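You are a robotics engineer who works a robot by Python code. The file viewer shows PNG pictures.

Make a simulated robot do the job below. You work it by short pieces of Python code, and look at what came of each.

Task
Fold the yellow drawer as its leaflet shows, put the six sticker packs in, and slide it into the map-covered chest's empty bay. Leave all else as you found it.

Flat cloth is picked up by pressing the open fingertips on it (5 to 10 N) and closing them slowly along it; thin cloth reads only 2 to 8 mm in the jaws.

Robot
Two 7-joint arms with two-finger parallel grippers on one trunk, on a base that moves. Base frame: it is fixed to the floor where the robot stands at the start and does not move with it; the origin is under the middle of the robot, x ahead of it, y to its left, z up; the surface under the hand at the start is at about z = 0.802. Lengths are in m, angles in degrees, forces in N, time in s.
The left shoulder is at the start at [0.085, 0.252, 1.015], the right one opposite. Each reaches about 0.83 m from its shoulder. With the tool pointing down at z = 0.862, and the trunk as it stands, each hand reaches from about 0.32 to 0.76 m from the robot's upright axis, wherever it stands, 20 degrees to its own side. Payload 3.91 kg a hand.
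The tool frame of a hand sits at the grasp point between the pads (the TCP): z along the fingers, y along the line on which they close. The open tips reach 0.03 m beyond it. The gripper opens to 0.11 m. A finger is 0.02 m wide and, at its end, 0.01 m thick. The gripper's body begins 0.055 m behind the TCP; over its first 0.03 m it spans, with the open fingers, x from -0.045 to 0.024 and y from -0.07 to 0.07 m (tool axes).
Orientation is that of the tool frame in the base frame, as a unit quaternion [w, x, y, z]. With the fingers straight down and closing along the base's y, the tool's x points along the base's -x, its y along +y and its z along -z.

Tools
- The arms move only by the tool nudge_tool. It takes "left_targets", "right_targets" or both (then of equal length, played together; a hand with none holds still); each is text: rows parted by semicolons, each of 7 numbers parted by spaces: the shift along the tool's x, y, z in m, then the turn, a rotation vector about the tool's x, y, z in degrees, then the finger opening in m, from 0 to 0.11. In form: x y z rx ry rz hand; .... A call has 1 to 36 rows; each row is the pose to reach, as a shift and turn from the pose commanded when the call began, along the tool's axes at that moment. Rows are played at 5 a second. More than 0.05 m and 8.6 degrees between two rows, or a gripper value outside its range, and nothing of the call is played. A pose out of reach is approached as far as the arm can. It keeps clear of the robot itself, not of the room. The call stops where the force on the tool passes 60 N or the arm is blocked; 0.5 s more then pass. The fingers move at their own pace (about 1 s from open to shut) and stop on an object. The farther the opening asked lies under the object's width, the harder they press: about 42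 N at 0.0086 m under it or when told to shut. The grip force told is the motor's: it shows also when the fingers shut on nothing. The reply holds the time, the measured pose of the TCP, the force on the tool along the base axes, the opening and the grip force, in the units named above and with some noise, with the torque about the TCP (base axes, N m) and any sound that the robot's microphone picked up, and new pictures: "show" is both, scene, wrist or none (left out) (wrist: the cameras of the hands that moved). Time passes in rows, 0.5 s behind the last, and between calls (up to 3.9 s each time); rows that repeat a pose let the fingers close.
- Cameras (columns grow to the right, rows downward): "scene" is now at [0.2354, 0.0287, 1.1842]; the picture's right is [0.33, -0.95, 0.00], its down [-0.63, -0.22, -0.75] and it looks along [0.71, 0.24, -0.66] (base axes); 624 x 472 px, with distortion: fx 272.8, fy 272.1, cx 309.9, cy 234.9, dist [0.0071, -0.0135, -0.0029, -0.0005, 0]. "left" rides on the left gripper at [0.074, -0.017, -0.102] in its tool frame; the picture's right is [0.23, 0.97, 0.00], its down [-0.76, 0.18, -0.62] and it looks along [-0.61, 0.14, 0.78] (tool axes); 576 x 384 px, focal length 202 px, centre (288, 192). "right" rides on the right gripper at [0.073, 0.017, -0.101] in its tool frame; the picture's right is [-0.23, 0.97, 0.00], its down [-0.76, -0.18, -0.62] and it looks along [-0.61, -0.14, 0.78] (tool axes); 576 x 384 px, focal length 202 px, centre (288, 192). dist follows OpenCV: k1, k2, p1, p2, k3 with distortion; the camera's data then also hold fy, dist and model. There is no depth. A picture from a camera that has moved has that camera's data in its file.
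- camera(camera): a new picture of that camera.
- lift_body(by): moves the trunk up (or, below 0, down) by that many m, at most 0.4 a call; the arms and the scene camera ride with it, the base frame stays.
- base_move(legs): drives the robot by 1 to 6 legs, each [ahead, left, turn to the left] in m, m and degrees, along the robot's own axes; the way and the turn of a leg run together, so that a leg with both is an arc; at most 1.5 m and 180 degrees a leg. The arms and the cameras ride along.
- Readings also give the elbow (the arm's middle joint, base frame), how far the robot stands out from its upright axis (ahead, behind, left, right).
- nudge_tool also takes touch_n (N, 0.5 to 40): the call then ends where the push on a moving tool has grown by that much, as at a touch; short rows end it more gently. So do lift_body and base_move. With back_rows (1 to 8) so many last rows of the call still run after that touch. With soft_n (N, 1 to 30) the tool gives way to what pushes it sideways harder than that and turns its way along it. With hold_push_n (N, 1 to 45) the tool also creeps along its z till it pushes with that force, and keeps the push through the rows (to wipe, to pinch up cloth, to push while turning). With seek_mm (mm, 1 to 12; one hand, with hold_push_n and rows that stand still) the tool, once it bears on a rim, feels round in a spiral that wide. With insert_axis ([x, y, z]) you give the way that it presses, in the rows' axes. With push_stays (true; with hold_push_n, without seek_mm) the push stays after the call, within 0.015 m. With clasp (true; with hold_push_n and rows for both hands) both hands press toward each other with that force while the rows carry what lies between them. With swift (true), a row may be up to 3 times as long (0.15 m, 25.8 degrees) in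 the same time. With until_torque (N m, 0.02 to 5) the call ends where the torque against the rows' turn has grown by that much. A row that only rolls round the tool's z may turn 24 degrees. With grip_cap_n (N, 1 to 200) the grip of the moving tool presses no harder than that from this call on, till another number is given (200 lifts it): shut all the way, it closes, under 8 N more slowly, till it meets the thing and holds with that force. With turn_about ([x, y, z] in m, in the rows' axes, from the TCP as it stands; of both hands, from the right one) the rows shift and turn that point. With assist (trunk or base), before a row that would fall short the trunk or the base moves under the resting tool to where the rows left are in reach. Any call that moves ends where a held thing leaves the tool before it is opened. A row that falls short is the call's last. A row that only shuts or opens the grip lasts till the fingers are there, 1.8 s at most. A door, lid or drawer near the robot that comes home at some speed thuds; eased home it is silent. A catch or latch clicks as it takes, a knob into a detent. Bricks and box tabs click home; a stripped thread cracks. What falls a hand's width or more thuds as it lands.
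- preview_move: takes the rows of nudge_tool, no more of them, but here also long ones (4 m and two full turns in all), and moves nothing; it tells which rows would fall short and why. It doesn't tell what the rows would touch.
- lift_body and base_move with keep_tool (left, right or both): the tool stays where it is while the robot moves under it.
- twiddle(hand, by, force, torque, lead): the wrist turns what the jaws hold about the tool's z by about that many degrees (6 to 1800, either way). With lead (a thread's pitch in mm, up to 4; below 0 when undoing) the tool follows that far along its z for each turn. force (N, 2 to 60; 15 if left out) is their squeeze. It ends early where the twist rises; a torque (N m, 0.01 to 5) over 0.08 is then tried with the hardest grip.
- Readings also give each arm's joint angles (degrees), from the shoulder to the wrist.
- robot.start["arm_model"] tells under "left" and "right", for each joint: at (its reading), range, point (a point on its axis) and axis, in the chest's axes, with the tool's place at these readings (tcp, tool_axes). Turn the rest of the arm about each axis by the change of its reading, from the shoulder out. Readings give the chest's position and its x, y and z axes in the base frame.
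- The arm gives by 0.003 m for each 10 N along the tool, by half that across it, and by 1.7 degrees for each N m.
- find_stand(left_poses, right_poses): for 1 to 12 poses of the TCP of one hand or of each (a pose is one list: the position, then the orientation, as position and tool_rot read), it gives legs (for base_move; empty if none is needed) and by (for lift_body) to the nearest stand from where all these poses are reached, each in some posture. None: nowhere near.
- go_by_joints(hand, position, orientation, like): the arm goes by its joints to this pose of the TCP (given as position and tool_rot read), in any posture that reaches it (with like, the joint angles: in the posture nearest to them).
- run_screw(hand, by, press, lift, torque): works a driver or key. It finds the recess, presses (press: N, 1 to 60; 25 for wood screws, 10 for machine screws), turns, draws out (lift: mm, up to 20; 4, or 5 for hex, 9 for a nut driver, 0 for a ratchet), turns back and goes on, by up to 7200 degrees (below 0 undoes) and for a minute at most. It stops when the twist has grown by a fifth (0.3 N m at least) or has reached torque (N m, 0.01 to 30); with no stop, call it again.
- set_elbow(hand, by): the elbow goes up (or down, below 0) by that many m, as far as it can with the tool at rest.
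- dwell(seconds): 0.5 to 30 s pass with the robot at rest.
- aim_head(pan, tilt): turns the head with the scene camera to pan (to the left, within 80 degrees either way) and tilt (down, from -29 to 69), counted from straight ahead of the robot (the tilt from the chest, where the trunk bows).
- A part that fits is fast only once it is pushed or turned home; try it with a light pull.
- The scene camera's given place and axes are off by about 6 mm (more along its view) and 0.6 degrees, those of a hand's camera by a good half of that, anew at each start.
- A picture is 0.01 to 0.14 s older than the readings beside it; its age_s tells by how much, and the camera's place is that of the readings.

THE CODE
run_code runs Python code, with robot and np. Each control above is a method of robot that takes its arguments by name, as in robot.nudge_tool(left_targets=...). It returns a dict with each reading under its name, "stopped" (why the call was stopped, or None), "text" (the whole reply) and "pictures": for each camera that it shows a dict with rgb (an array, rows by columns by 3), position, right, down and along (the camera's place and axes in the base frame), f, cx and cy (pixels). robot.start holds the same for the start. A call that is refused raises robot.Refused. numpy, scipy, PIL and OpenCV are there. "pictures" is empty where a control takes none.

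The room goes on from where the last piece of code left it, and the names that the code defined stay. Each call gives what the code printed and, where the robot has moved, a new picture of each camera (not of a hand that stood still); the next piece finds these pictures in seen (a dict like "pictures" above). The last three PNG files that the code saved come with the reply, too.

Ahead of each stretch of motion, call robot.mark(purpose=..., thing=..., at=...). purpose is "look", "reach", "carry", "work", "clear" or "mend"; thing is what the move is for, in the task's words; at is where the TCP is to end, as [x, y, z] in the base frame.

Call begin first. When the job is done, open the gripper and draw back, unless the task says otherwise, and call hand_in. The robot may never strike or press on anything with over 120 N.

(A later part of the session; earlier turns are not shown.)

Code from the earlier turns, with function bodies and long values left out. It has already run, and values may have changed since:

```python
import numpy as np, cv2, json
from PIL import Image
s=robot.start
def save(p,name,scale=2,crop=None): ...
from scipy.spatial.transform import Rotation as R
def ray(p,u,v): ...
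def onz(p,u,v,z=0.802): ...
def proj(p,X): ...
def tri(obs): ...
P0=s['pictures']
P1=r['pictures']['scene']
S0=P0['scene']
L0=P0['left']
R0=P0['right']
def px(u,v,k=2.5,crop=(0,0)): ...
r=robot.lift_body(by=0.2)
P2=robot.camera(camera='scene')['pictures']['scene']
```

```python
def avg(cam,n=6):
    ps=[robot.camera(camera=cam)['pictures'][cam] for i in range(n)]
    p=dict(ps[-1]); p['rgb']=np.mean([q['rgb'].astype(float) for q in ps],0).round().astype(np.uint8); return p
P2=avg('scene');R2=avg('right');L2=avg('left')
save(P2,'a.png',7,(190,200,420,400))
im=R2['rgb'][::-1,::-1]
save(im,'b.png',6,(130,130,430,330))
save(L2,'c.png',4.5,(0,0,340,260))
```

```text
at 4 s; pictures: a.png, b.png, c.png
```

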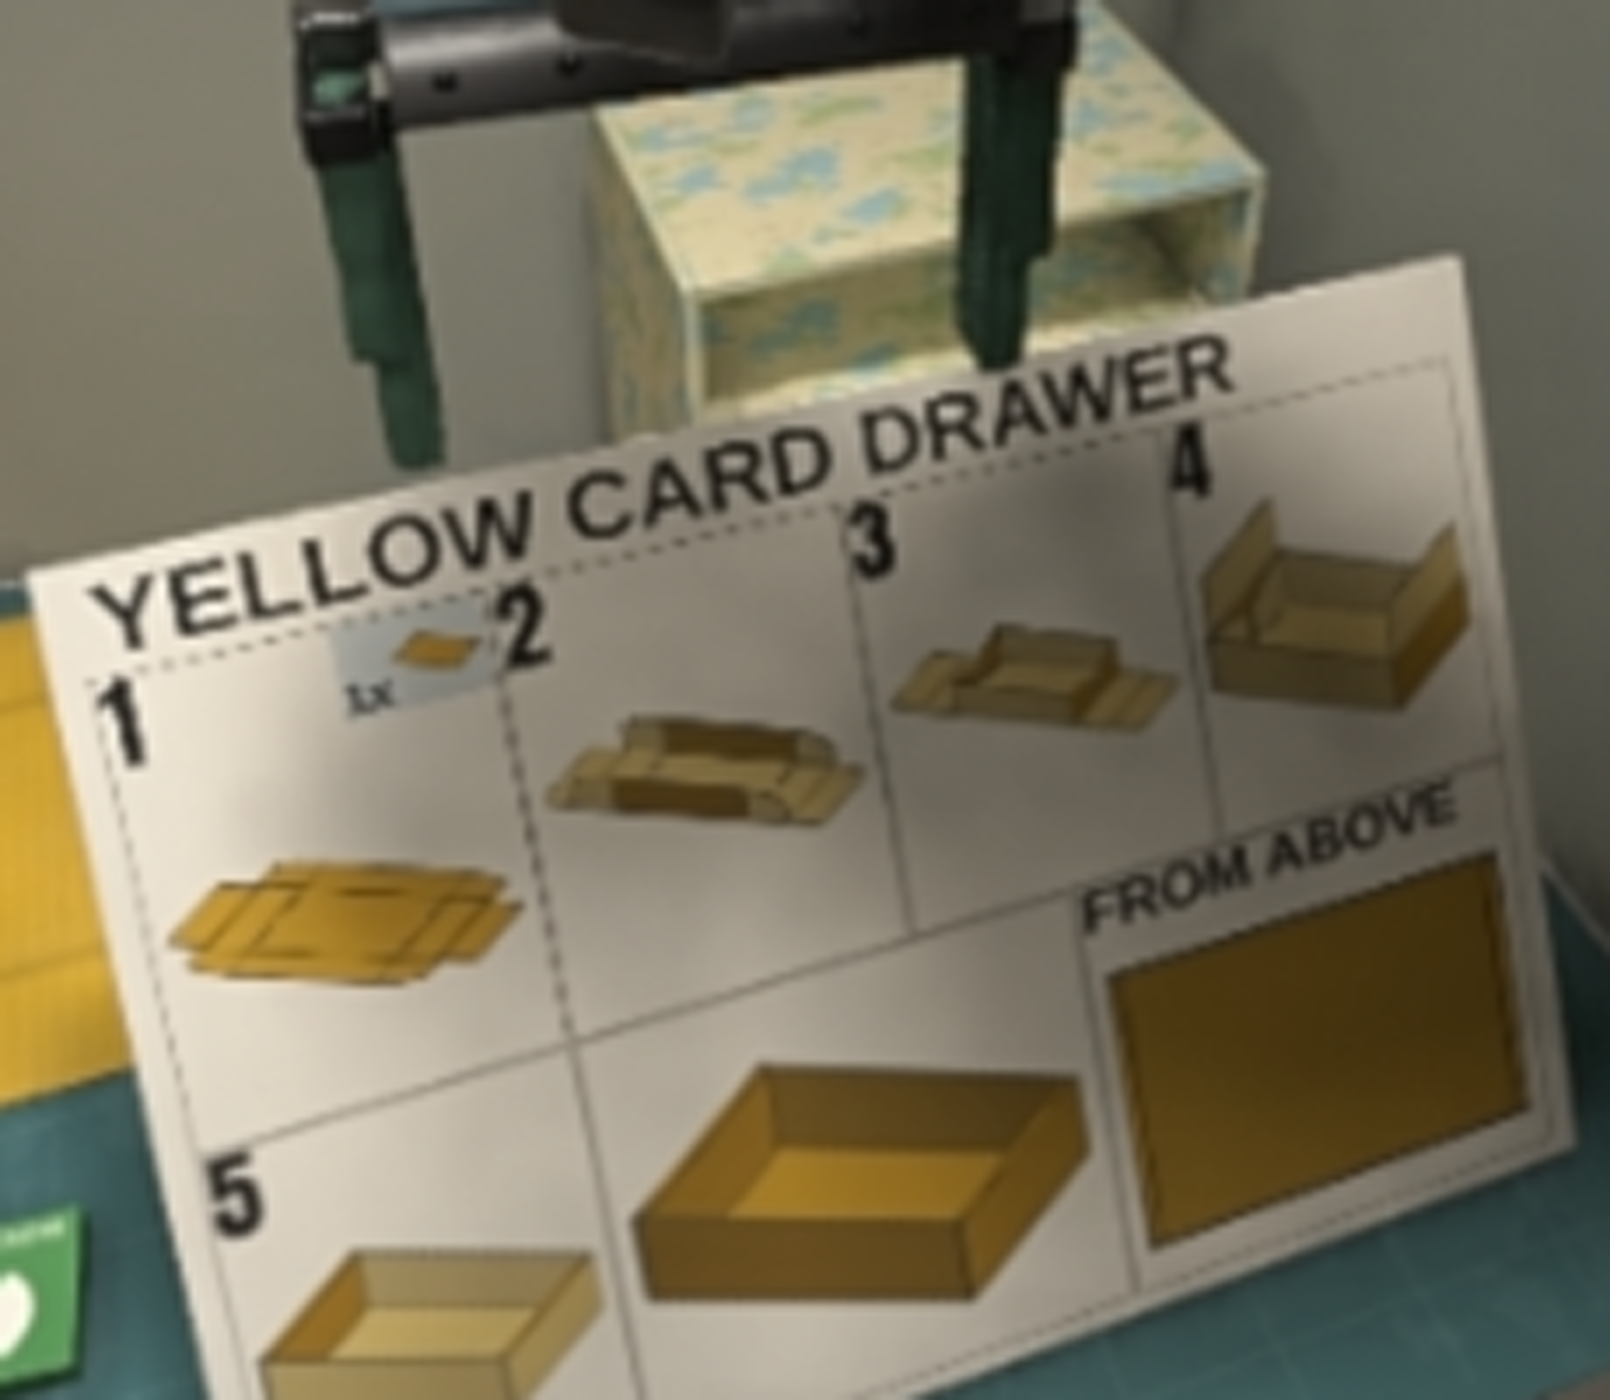

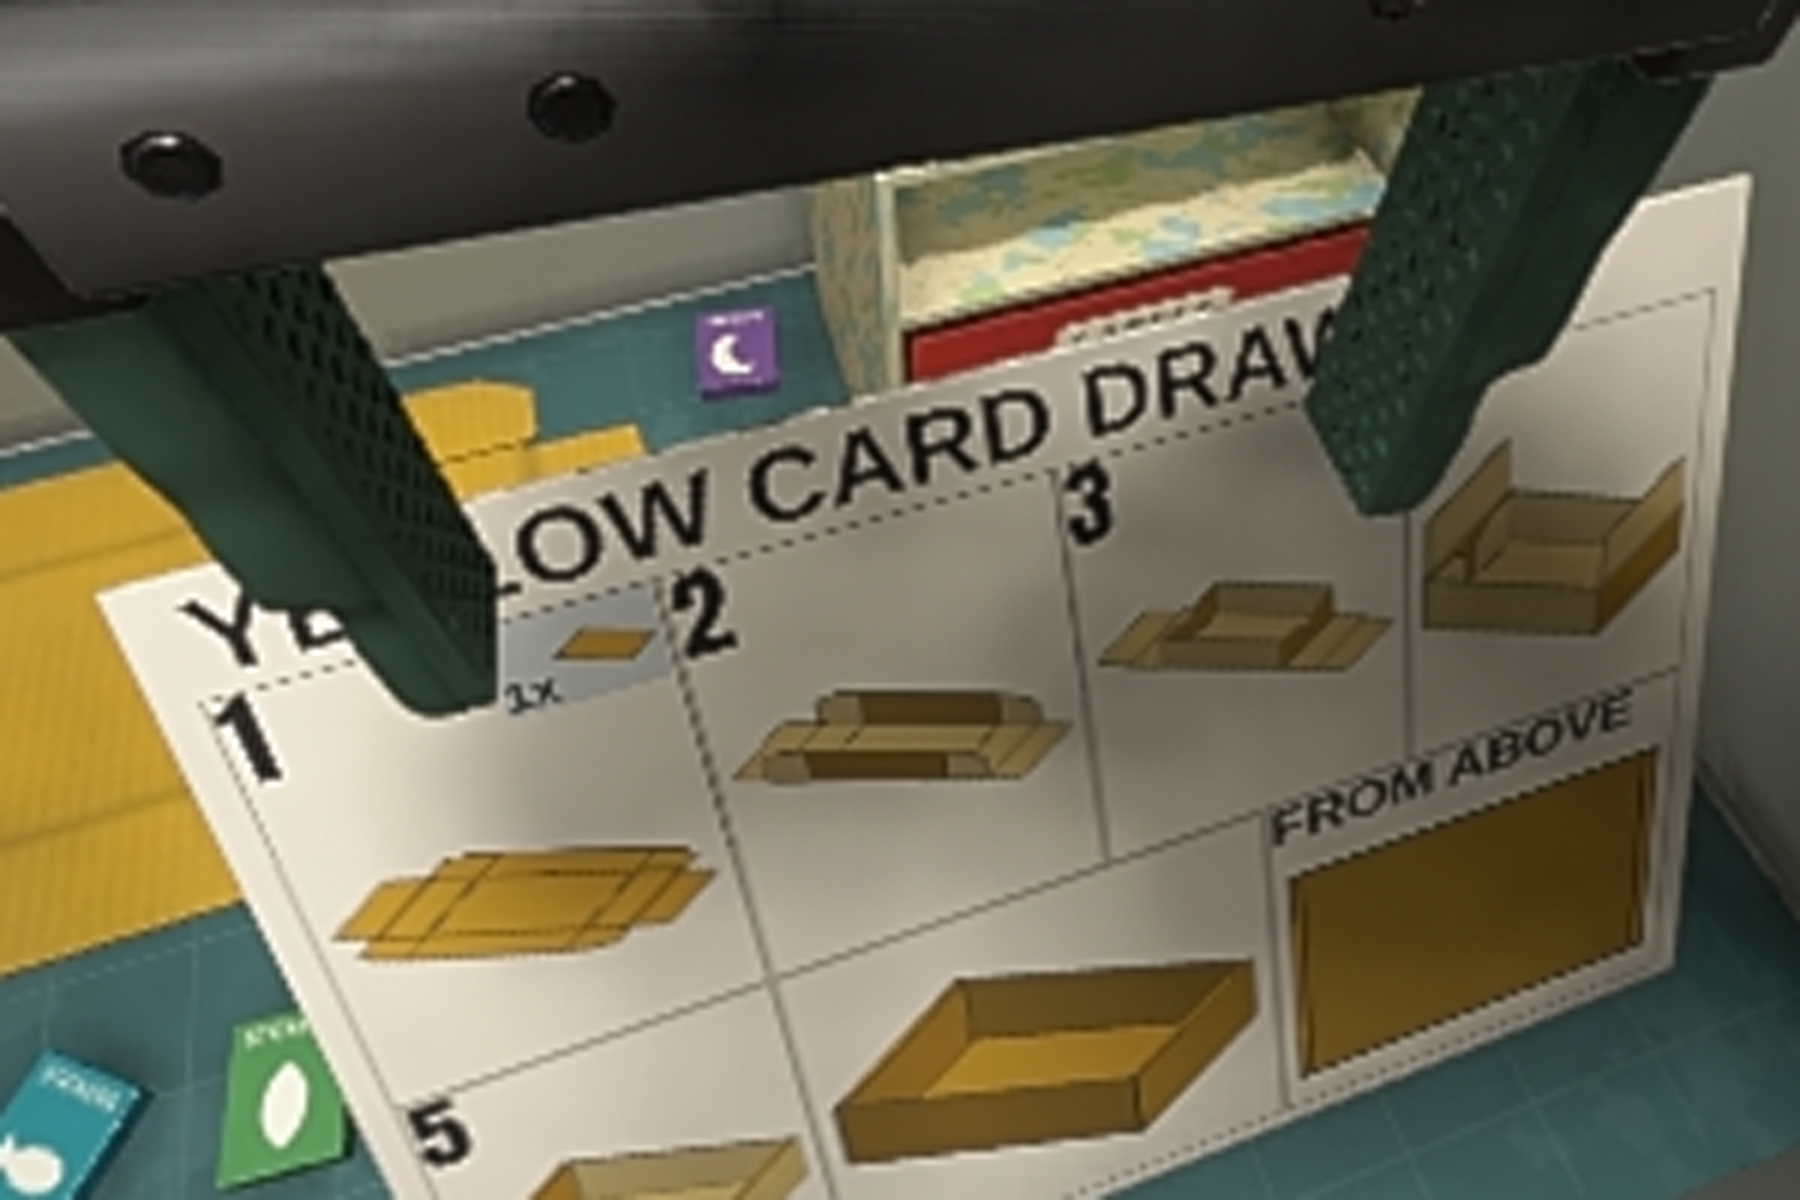

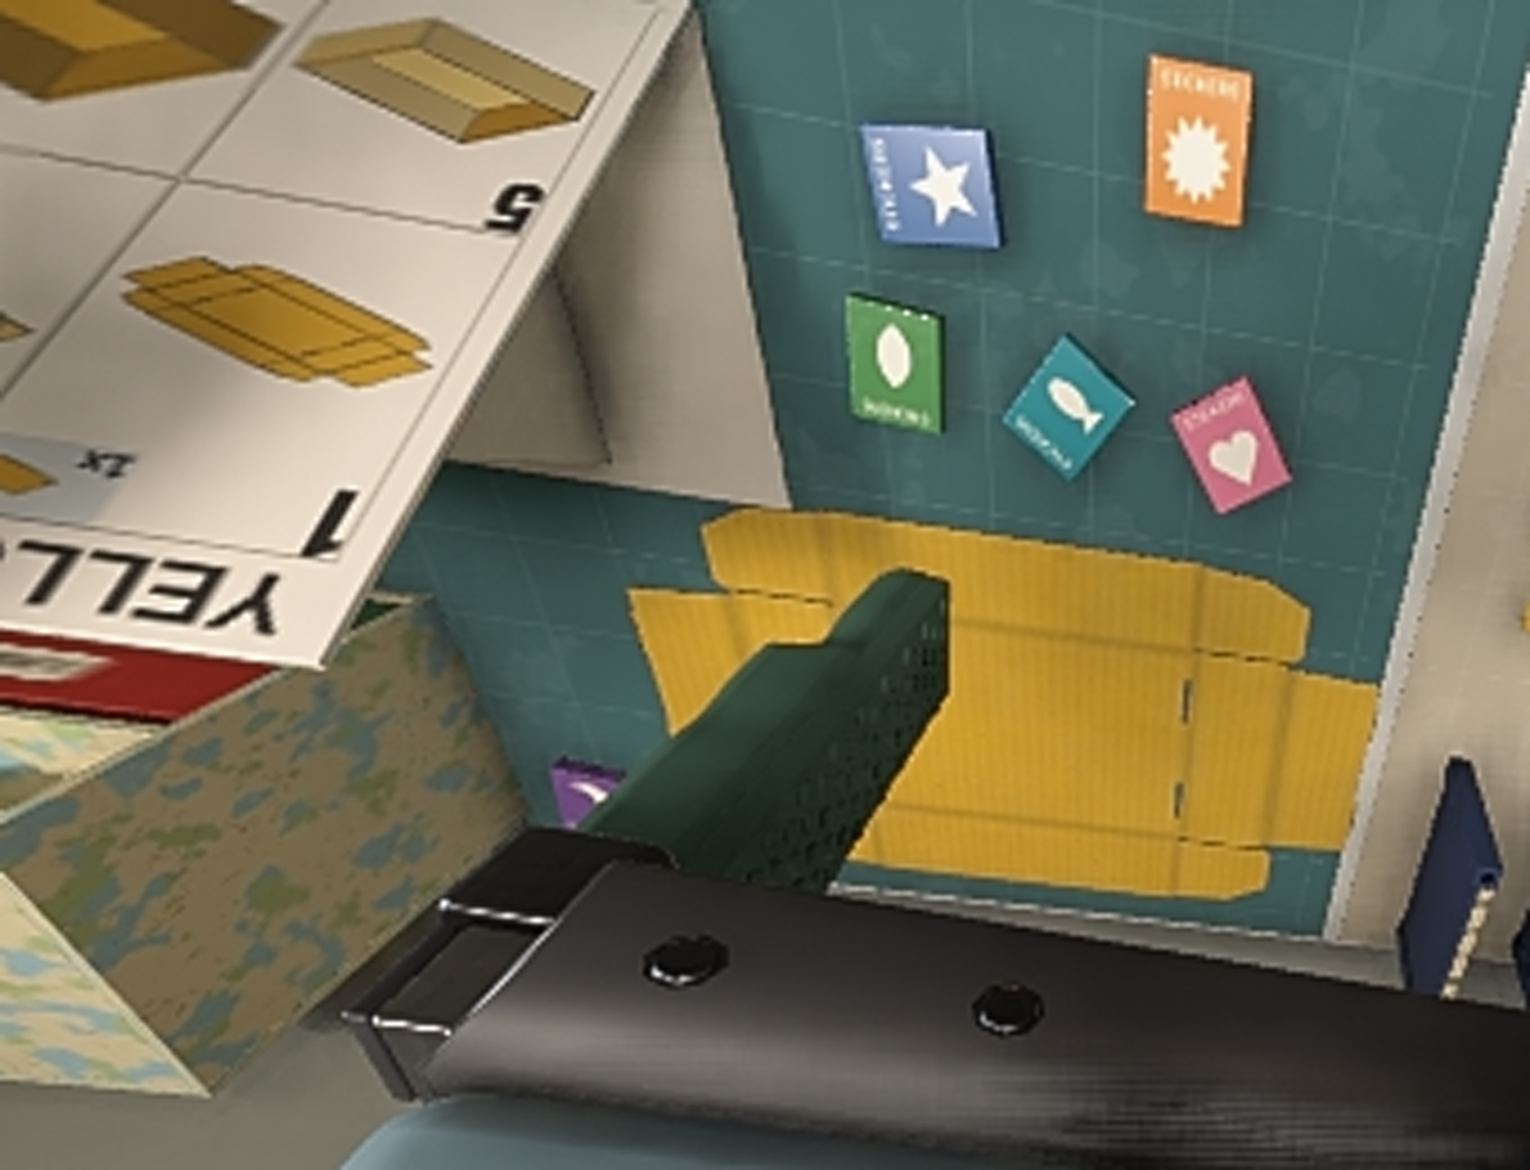

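```python
robot.mark(purpose="look",thing="yellow drawer blank and table edge",at=[0.4542,0.3173,1.1768])
r=robot.aim_head(pan=12,tilt=66)
P3=avg('scene')
print({a:b for a,b in P3.items() if a!='rgb'})
save(P3,'a.png',2.5)
print(robot.preview_move(left_targets="0 0 0.1 0 0 0 0.11; -0.2 -0.1 0.33 0 0 0 0.11")['text'])
```

```text
{'position': array([0.1229, 0.0129, 1.3709]), 'right': array([ 0.209 , -0.9779,  0.    ]), 'down': array([-0.8936, -0.191 , -0.4061]), 'along': array([ 0.3972,  0.0849, -0.9138]), 'f': 272.8, 'cx': 309.9, 'cy': 234.9, 'fy': 272.1, 'dist': array([ 0.0071, -0.0135, -0.0029, -0.0005,  0.    ]), 'model': 'radial', 'age_s': 0.042}
left hand would fall short: row 2 (row 2: the arm is stretched; short by 0.007 m and 0.0 degrees; the last pose is in reach with the trunk moved by -0.1 m; with assist the robot looks for a place from which the rows are in reach)
at 6 s; pictures: scene, a.png
```

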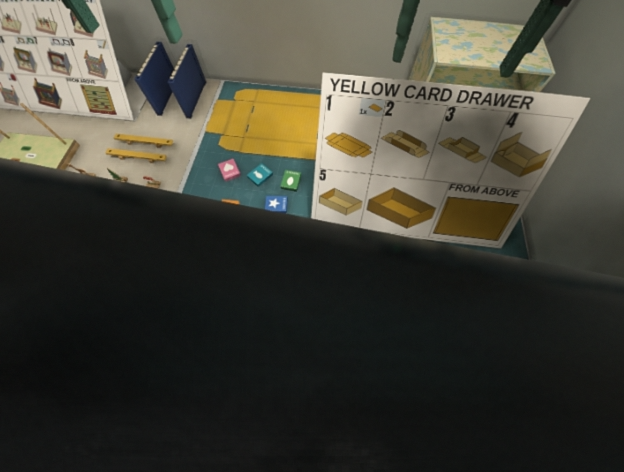

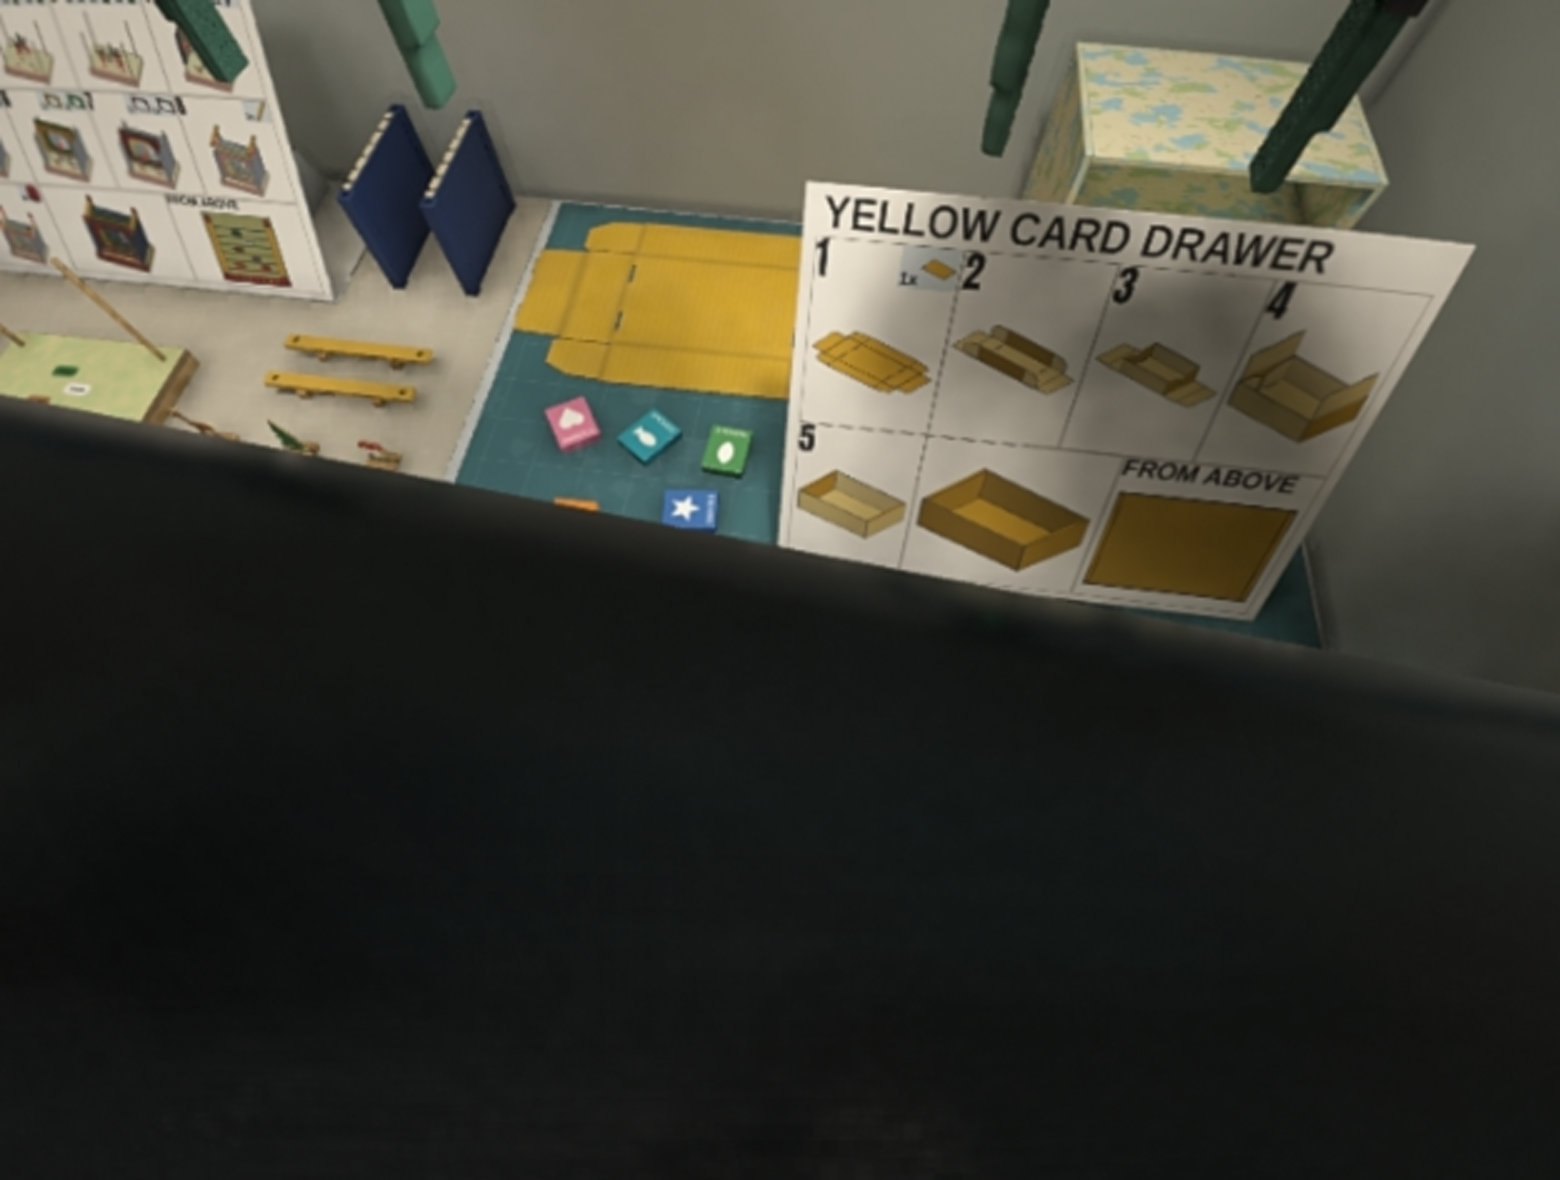

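```python
def ortho(p,x0,x1,y0,y1,z=0.803,res=0.0005,grid=0.05):
    xs=np.arange(x1,x0,-res); ys=np.arange(y1,y0,-res)
    X,Y=np.meshgrid(xs,ys,indexing='ij')
    pts=np.stack([X.ravel(),Y.ravel(),np.full(X.size,z)],1)
    c=(pts-np.array(p['position']))@np.stack([p['right'],p['down'],p['along']],1)
    x=c[:,0]/c[:,2];y=c[:,1]/c[:,2]
    if p.get('dist') is not None:
        k1,k2,p1,p2,k3=p['dist'];r2=x*x+y*y;rad=1+k1*r2+k2*r2*r2+k3*r2**3
        x,y=x*rad+2*p1*x*y+p2*(r2+2*x*x),y*rad+p1*(r2+2*y*y)+2*p2*x*y
    u=p['cx']+p['f']*x;v=p['cy']+p.get('fy',p['f'])*y
    u[c[:,2]<0.01]=-99
    im=cv2.remap(p['rgb'].astype(np.uint8),u.reshape(X.shape).astype(np.float32),v.reshape(X.shape).astype(np.float32),cv2.INTER_CUBIC)
    im=np.ascontiguousarray(im)
    if grid:
        for gx in np.arange(np.ceil(x0/grid)*grid,x1,grid):
            for gy in np.arange(np.ceil(y0/grid)*grid,y1,grid):
                cv2.drawMarker(im,(int(round((y1-gy)/res)),int(round((x1-gx)/res))),(255,0,0),cv2.MARKER_CROSS,7,1)
            cv2.putText(im,'%.2f'%gx,(0,int((x1-gx)/res)),0,0.5,(255,255,255),1)
        for gy in np.arange(np.ceil(y0/grid)*grid,y1,grid):
            cv2.putText(im,'%.2f'%gy,(int((y1-gy)/res)-15,12),0,0.5,(255,255,255),1)
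    return im
Image.fromarray(ortho(L2,0.35,0.9,-0.15,0.55)).save('a.png')
Image.fromarray(ortho(R2,0.35,0.9,-0.15,0.55)).save('b.png')
Image.fromarray(ortho(S0,0.35,0.9,-0.15,0.55)).save('c.png')
```

```text
at 6 s; pictures: a.png, b.png, c.png
```

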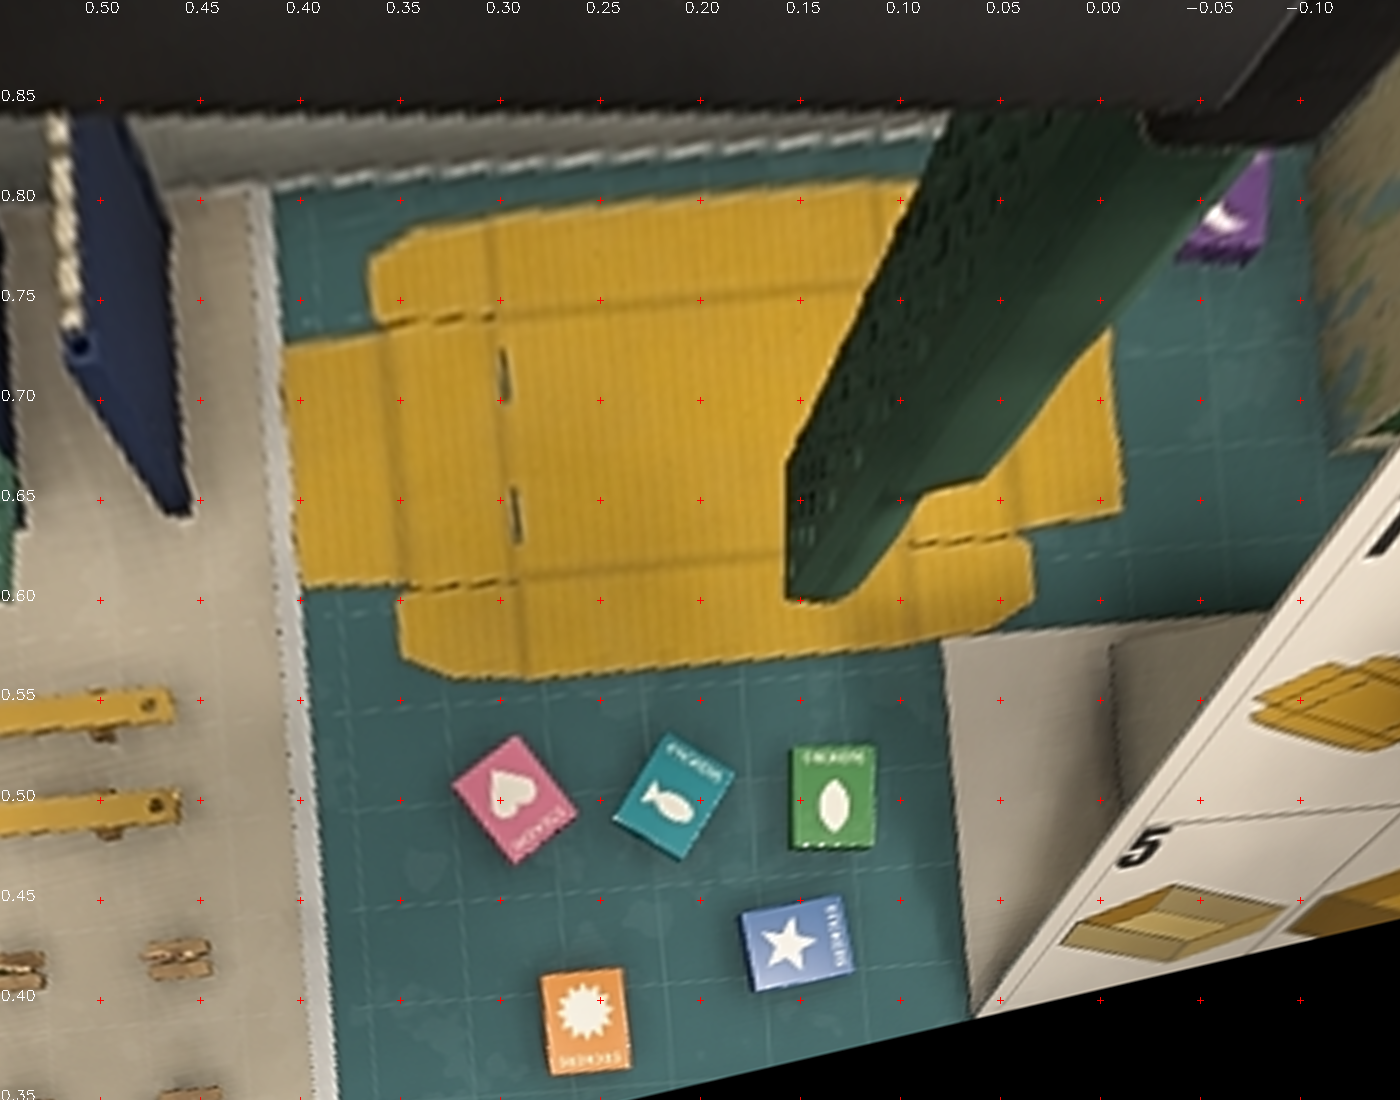

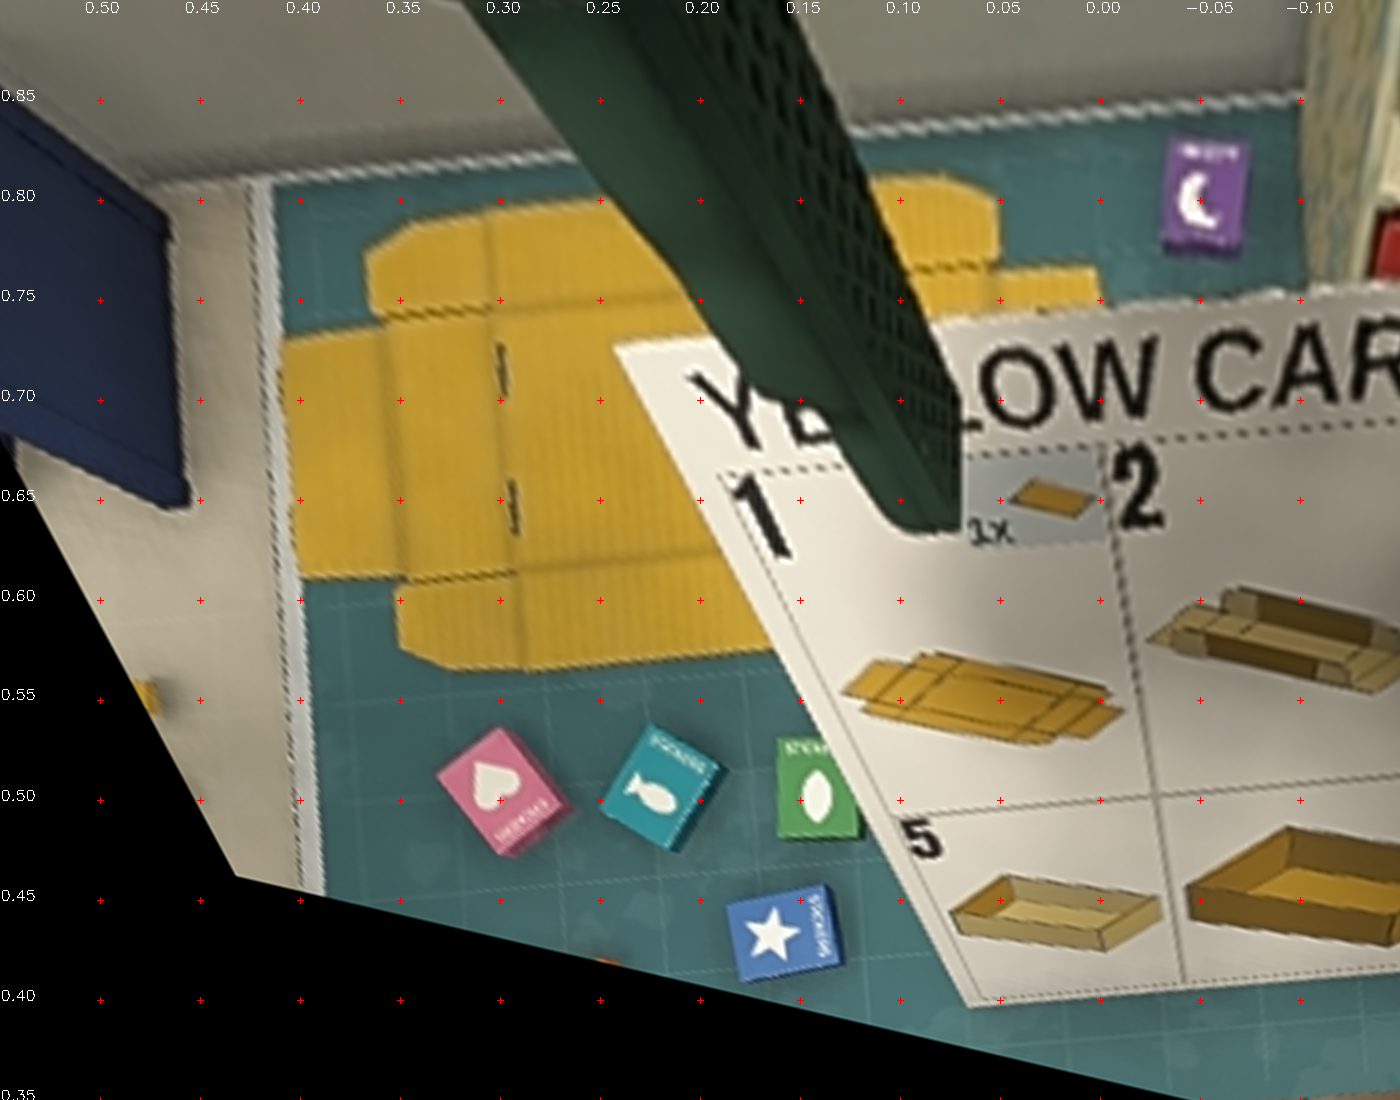

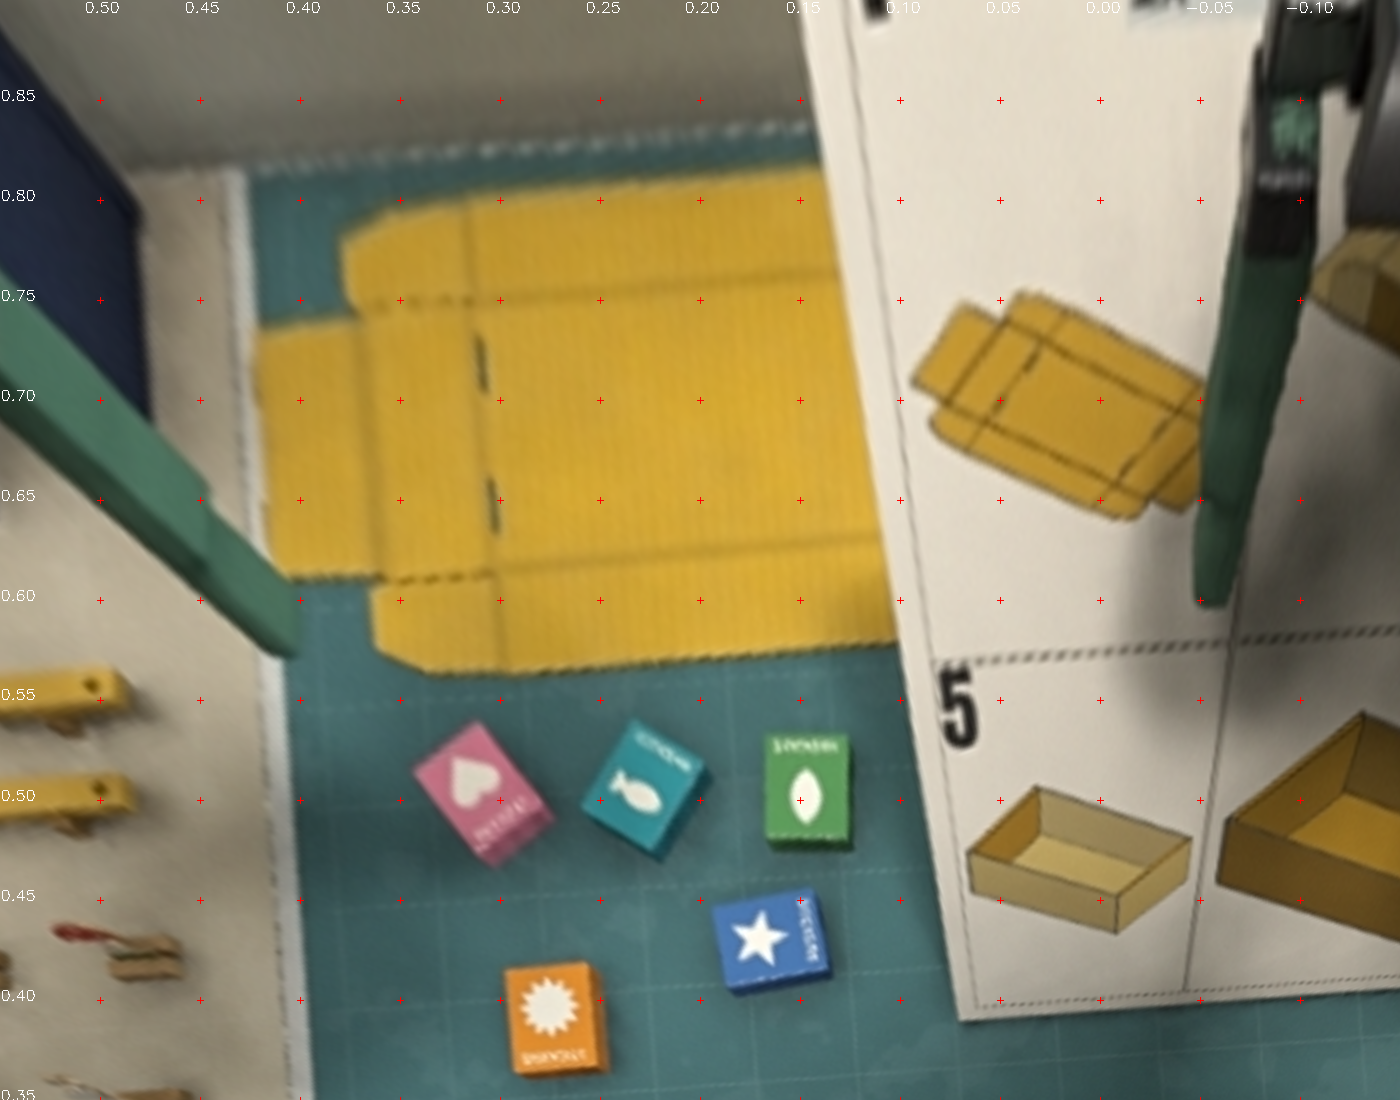

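```python
AM=s['arm_model']
def fk(side,q):
    m=AM[side];T=np.eye(4);pts=[];axs=[];Ts=[]
    for i in range(7):
        a=np.array(m['axis'][i]);a=a/np.linalg.norm(a);p=np.array(m['point'][i])
        pts.append(T[:3,:3]@p+T[:3,3]);axs.append(T[:3,:3]@a)
        Ri=R.from_rotvec(a*np.radians(q[i]-m['at'][i])).as_matrix()
        Ti=np.eye(4);Ti[:3,:3]=Ri;Ti[:3,3]=p-Ri@p;T=T@Ti;Ts.append(T.copy())
    tcp=T[:3,:3]@np.array(m['tcp'])+T[:3,3];Rt=T[:3,:3]@np.array(m['tool_axes']).T
    return tcp,Rt,np.array(pts),np.array(axs)
def chest_of(r): return np.array(r['chest position']),np.array(r['chest axes']).T
cp,cR=chest_of(r)
for sd in('left','right'):
    t,Rt,pts,axs=fk(sd,r[sd+'_joint angles']);print(cp+cR@t,r[sd+'_position'],cp+cR@pts[3],r[sd+'_elbow'],cp+cR@pts[5],cp+cR@pts[1]);print(cR@Rt)
# geometry
def rpx(u,v): # from flipped crop of R2
    x,y=px(u,v,6,(130,130)); return (575-x,383-y)
lpx=lambda u,v: px(u,v,4.5)
ppx=lambda u,v: px(u,v,7,(190,200))
print('leafTL',tri([(L2,*lpx(325,668)),(R2,*rpx(96,596)),(P2,*ppx(25,570)),(P3,*px(807,182)),(S0,*px(886,327))]))
print('leafTR',tri([(R2,*rpx(1750,174)),(P2,*ppx(1460,253)),(P3,*px(1475,245))]))
print('chest FL top',tri([(R2,*rpx(880,176)),(P2,*ppx(688,292)),(P3,*px(1088,157))]))
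print('chest BL top',tri([(L2,*lpx(210,1097)),(S0,*px(1214,279)),(P3,*px(1076,42))]))
print('chest FR top',tri([(P2,*ppx(1266,170)),(P3,*px(1388,183))]))
print('blue top near',tri([(L2,*lpx(1490,875)),(P3,*px(422,205)),(P2,*px(52,832))]))
print('leg',onz(S0,*px(135,958),0),onz(P2,*px(940,1175),0))
q=[0,0,1,0]
print(robot.find_stand(right_poses=[[1.0,0.14,0.84]+q]))
print(robot.find_stand(right_poses=[[1.2,0.14,0.84]+q]))
```

```text
[0.453  0.3174 1.1764] [0.4546, 0.3167, 1.177] [0.2497 0.5077 1.233 ] [0.2485, 0.5082, 1.2368] [0.453  0.3175 1.3664] [0.0341 0.2529 1.2183]
[[-0.9999 -0.0006 -0.0004]
 [-0.0007  1.     -0.0007]
 [ 0.0004 -0.0007 -0.9999]]
[ 0.4612 -0.0815  1.1862] [0.4609, -0.0822, 1.1873] [ 0.3534 -0.3433  1.2529] [0.3549, -0.3425, 1.2546] [ 0.4608 -0.0814  1.3762] [ 0.0341 -0.2511  1.2183]
[[-1.      0.0014  0.0019]
 [ 0.0013  1.     -0.0005]
 [-0.0019 -0.0005 -1.    ]]
leafTL (array([0.5425, 0.0809, 1.0676]), array([0.0039, 0.0057, 0.004 , 0.0017, 0.0016]))
leafTR (array([ 0.5851, -0.3461,  1.0605]), array([0.0044, 0.0003, 0.0046]))
chest FL top (array([ 0.6643, -0.1099,  1.034 ]), array([0.0004, 0.0013, 0.0012]))
chest BL top (array([ 0.8178, -0.0994,  1.0273]), array([0.0034, 0.001 , 0.0032]))
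chest FR top (array([ 0.6687, -0.3211,  1.044 ]), array([0.0008, 0.0008]))
blue top near (array([0.6225, 0.4514, 0.9395]), array([0.0031, 0.0026, 0.0011]))
leg [0.2921 1.1537 0.    ] [ 0.4203 -0.3734  0.    ]
{'stopped': None, 'text': 'legs: [[0.225, 0.225, 0.0], [0.0, 0.0, 30.0]]\nby: -0.1', 'legs': [[0.225, 0.225, 0.0], [0.0, 0.0, 30.0]], 'by': -0.1, 'pictures': {}}
{'stopped': None, 'text': 'legs: None\nby: None', 'legs': None, 'by': None, 'pictures': {}}
at 6 s; pictures: scene
```

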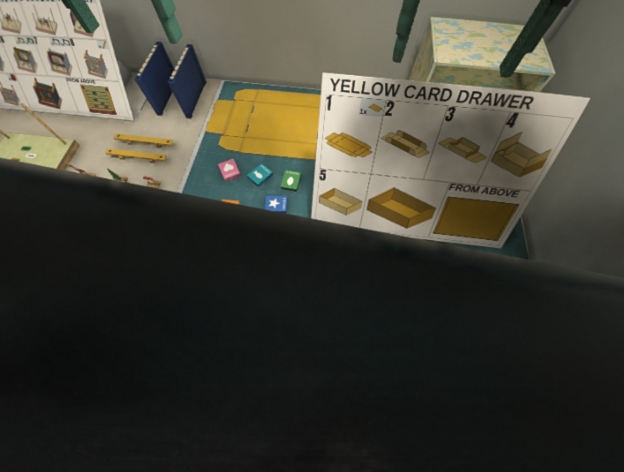

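```python
save(P3,'a.png',6,(300,0,600,130))
save(P2,'b.png',8,(260,185,400,275))
save(L2,'c.png',8,(0,110,150,260))
for x in (1.03,1.06,1.1,1.15):
    print(x,robot.find_stand(right_poses=[[x,0.14,0.84]+q])['text'])
for x in (-1.0,-1.2,-1.5):
    print(x,robot.find_stand(right_poses=[[x,0.34,0.84]+q])['text'])
```

```text
1.03 legs: None
by: None
1.06 legs: None
by: None
1.1 legs: None
by: None
1.15 legs: None
by: None
-1.0 legs: [[-0.6, 0.45, 0.0]]
by: 0.0
-1.2 legs: [[-0.825, 0.375, 0.0]]
by: 0.0
-1.5 legs: [[-1.125, 0.375, 0.0]]
by: 0.0
at 6 s; pictures: scene, a.png, b.png, c.png
```

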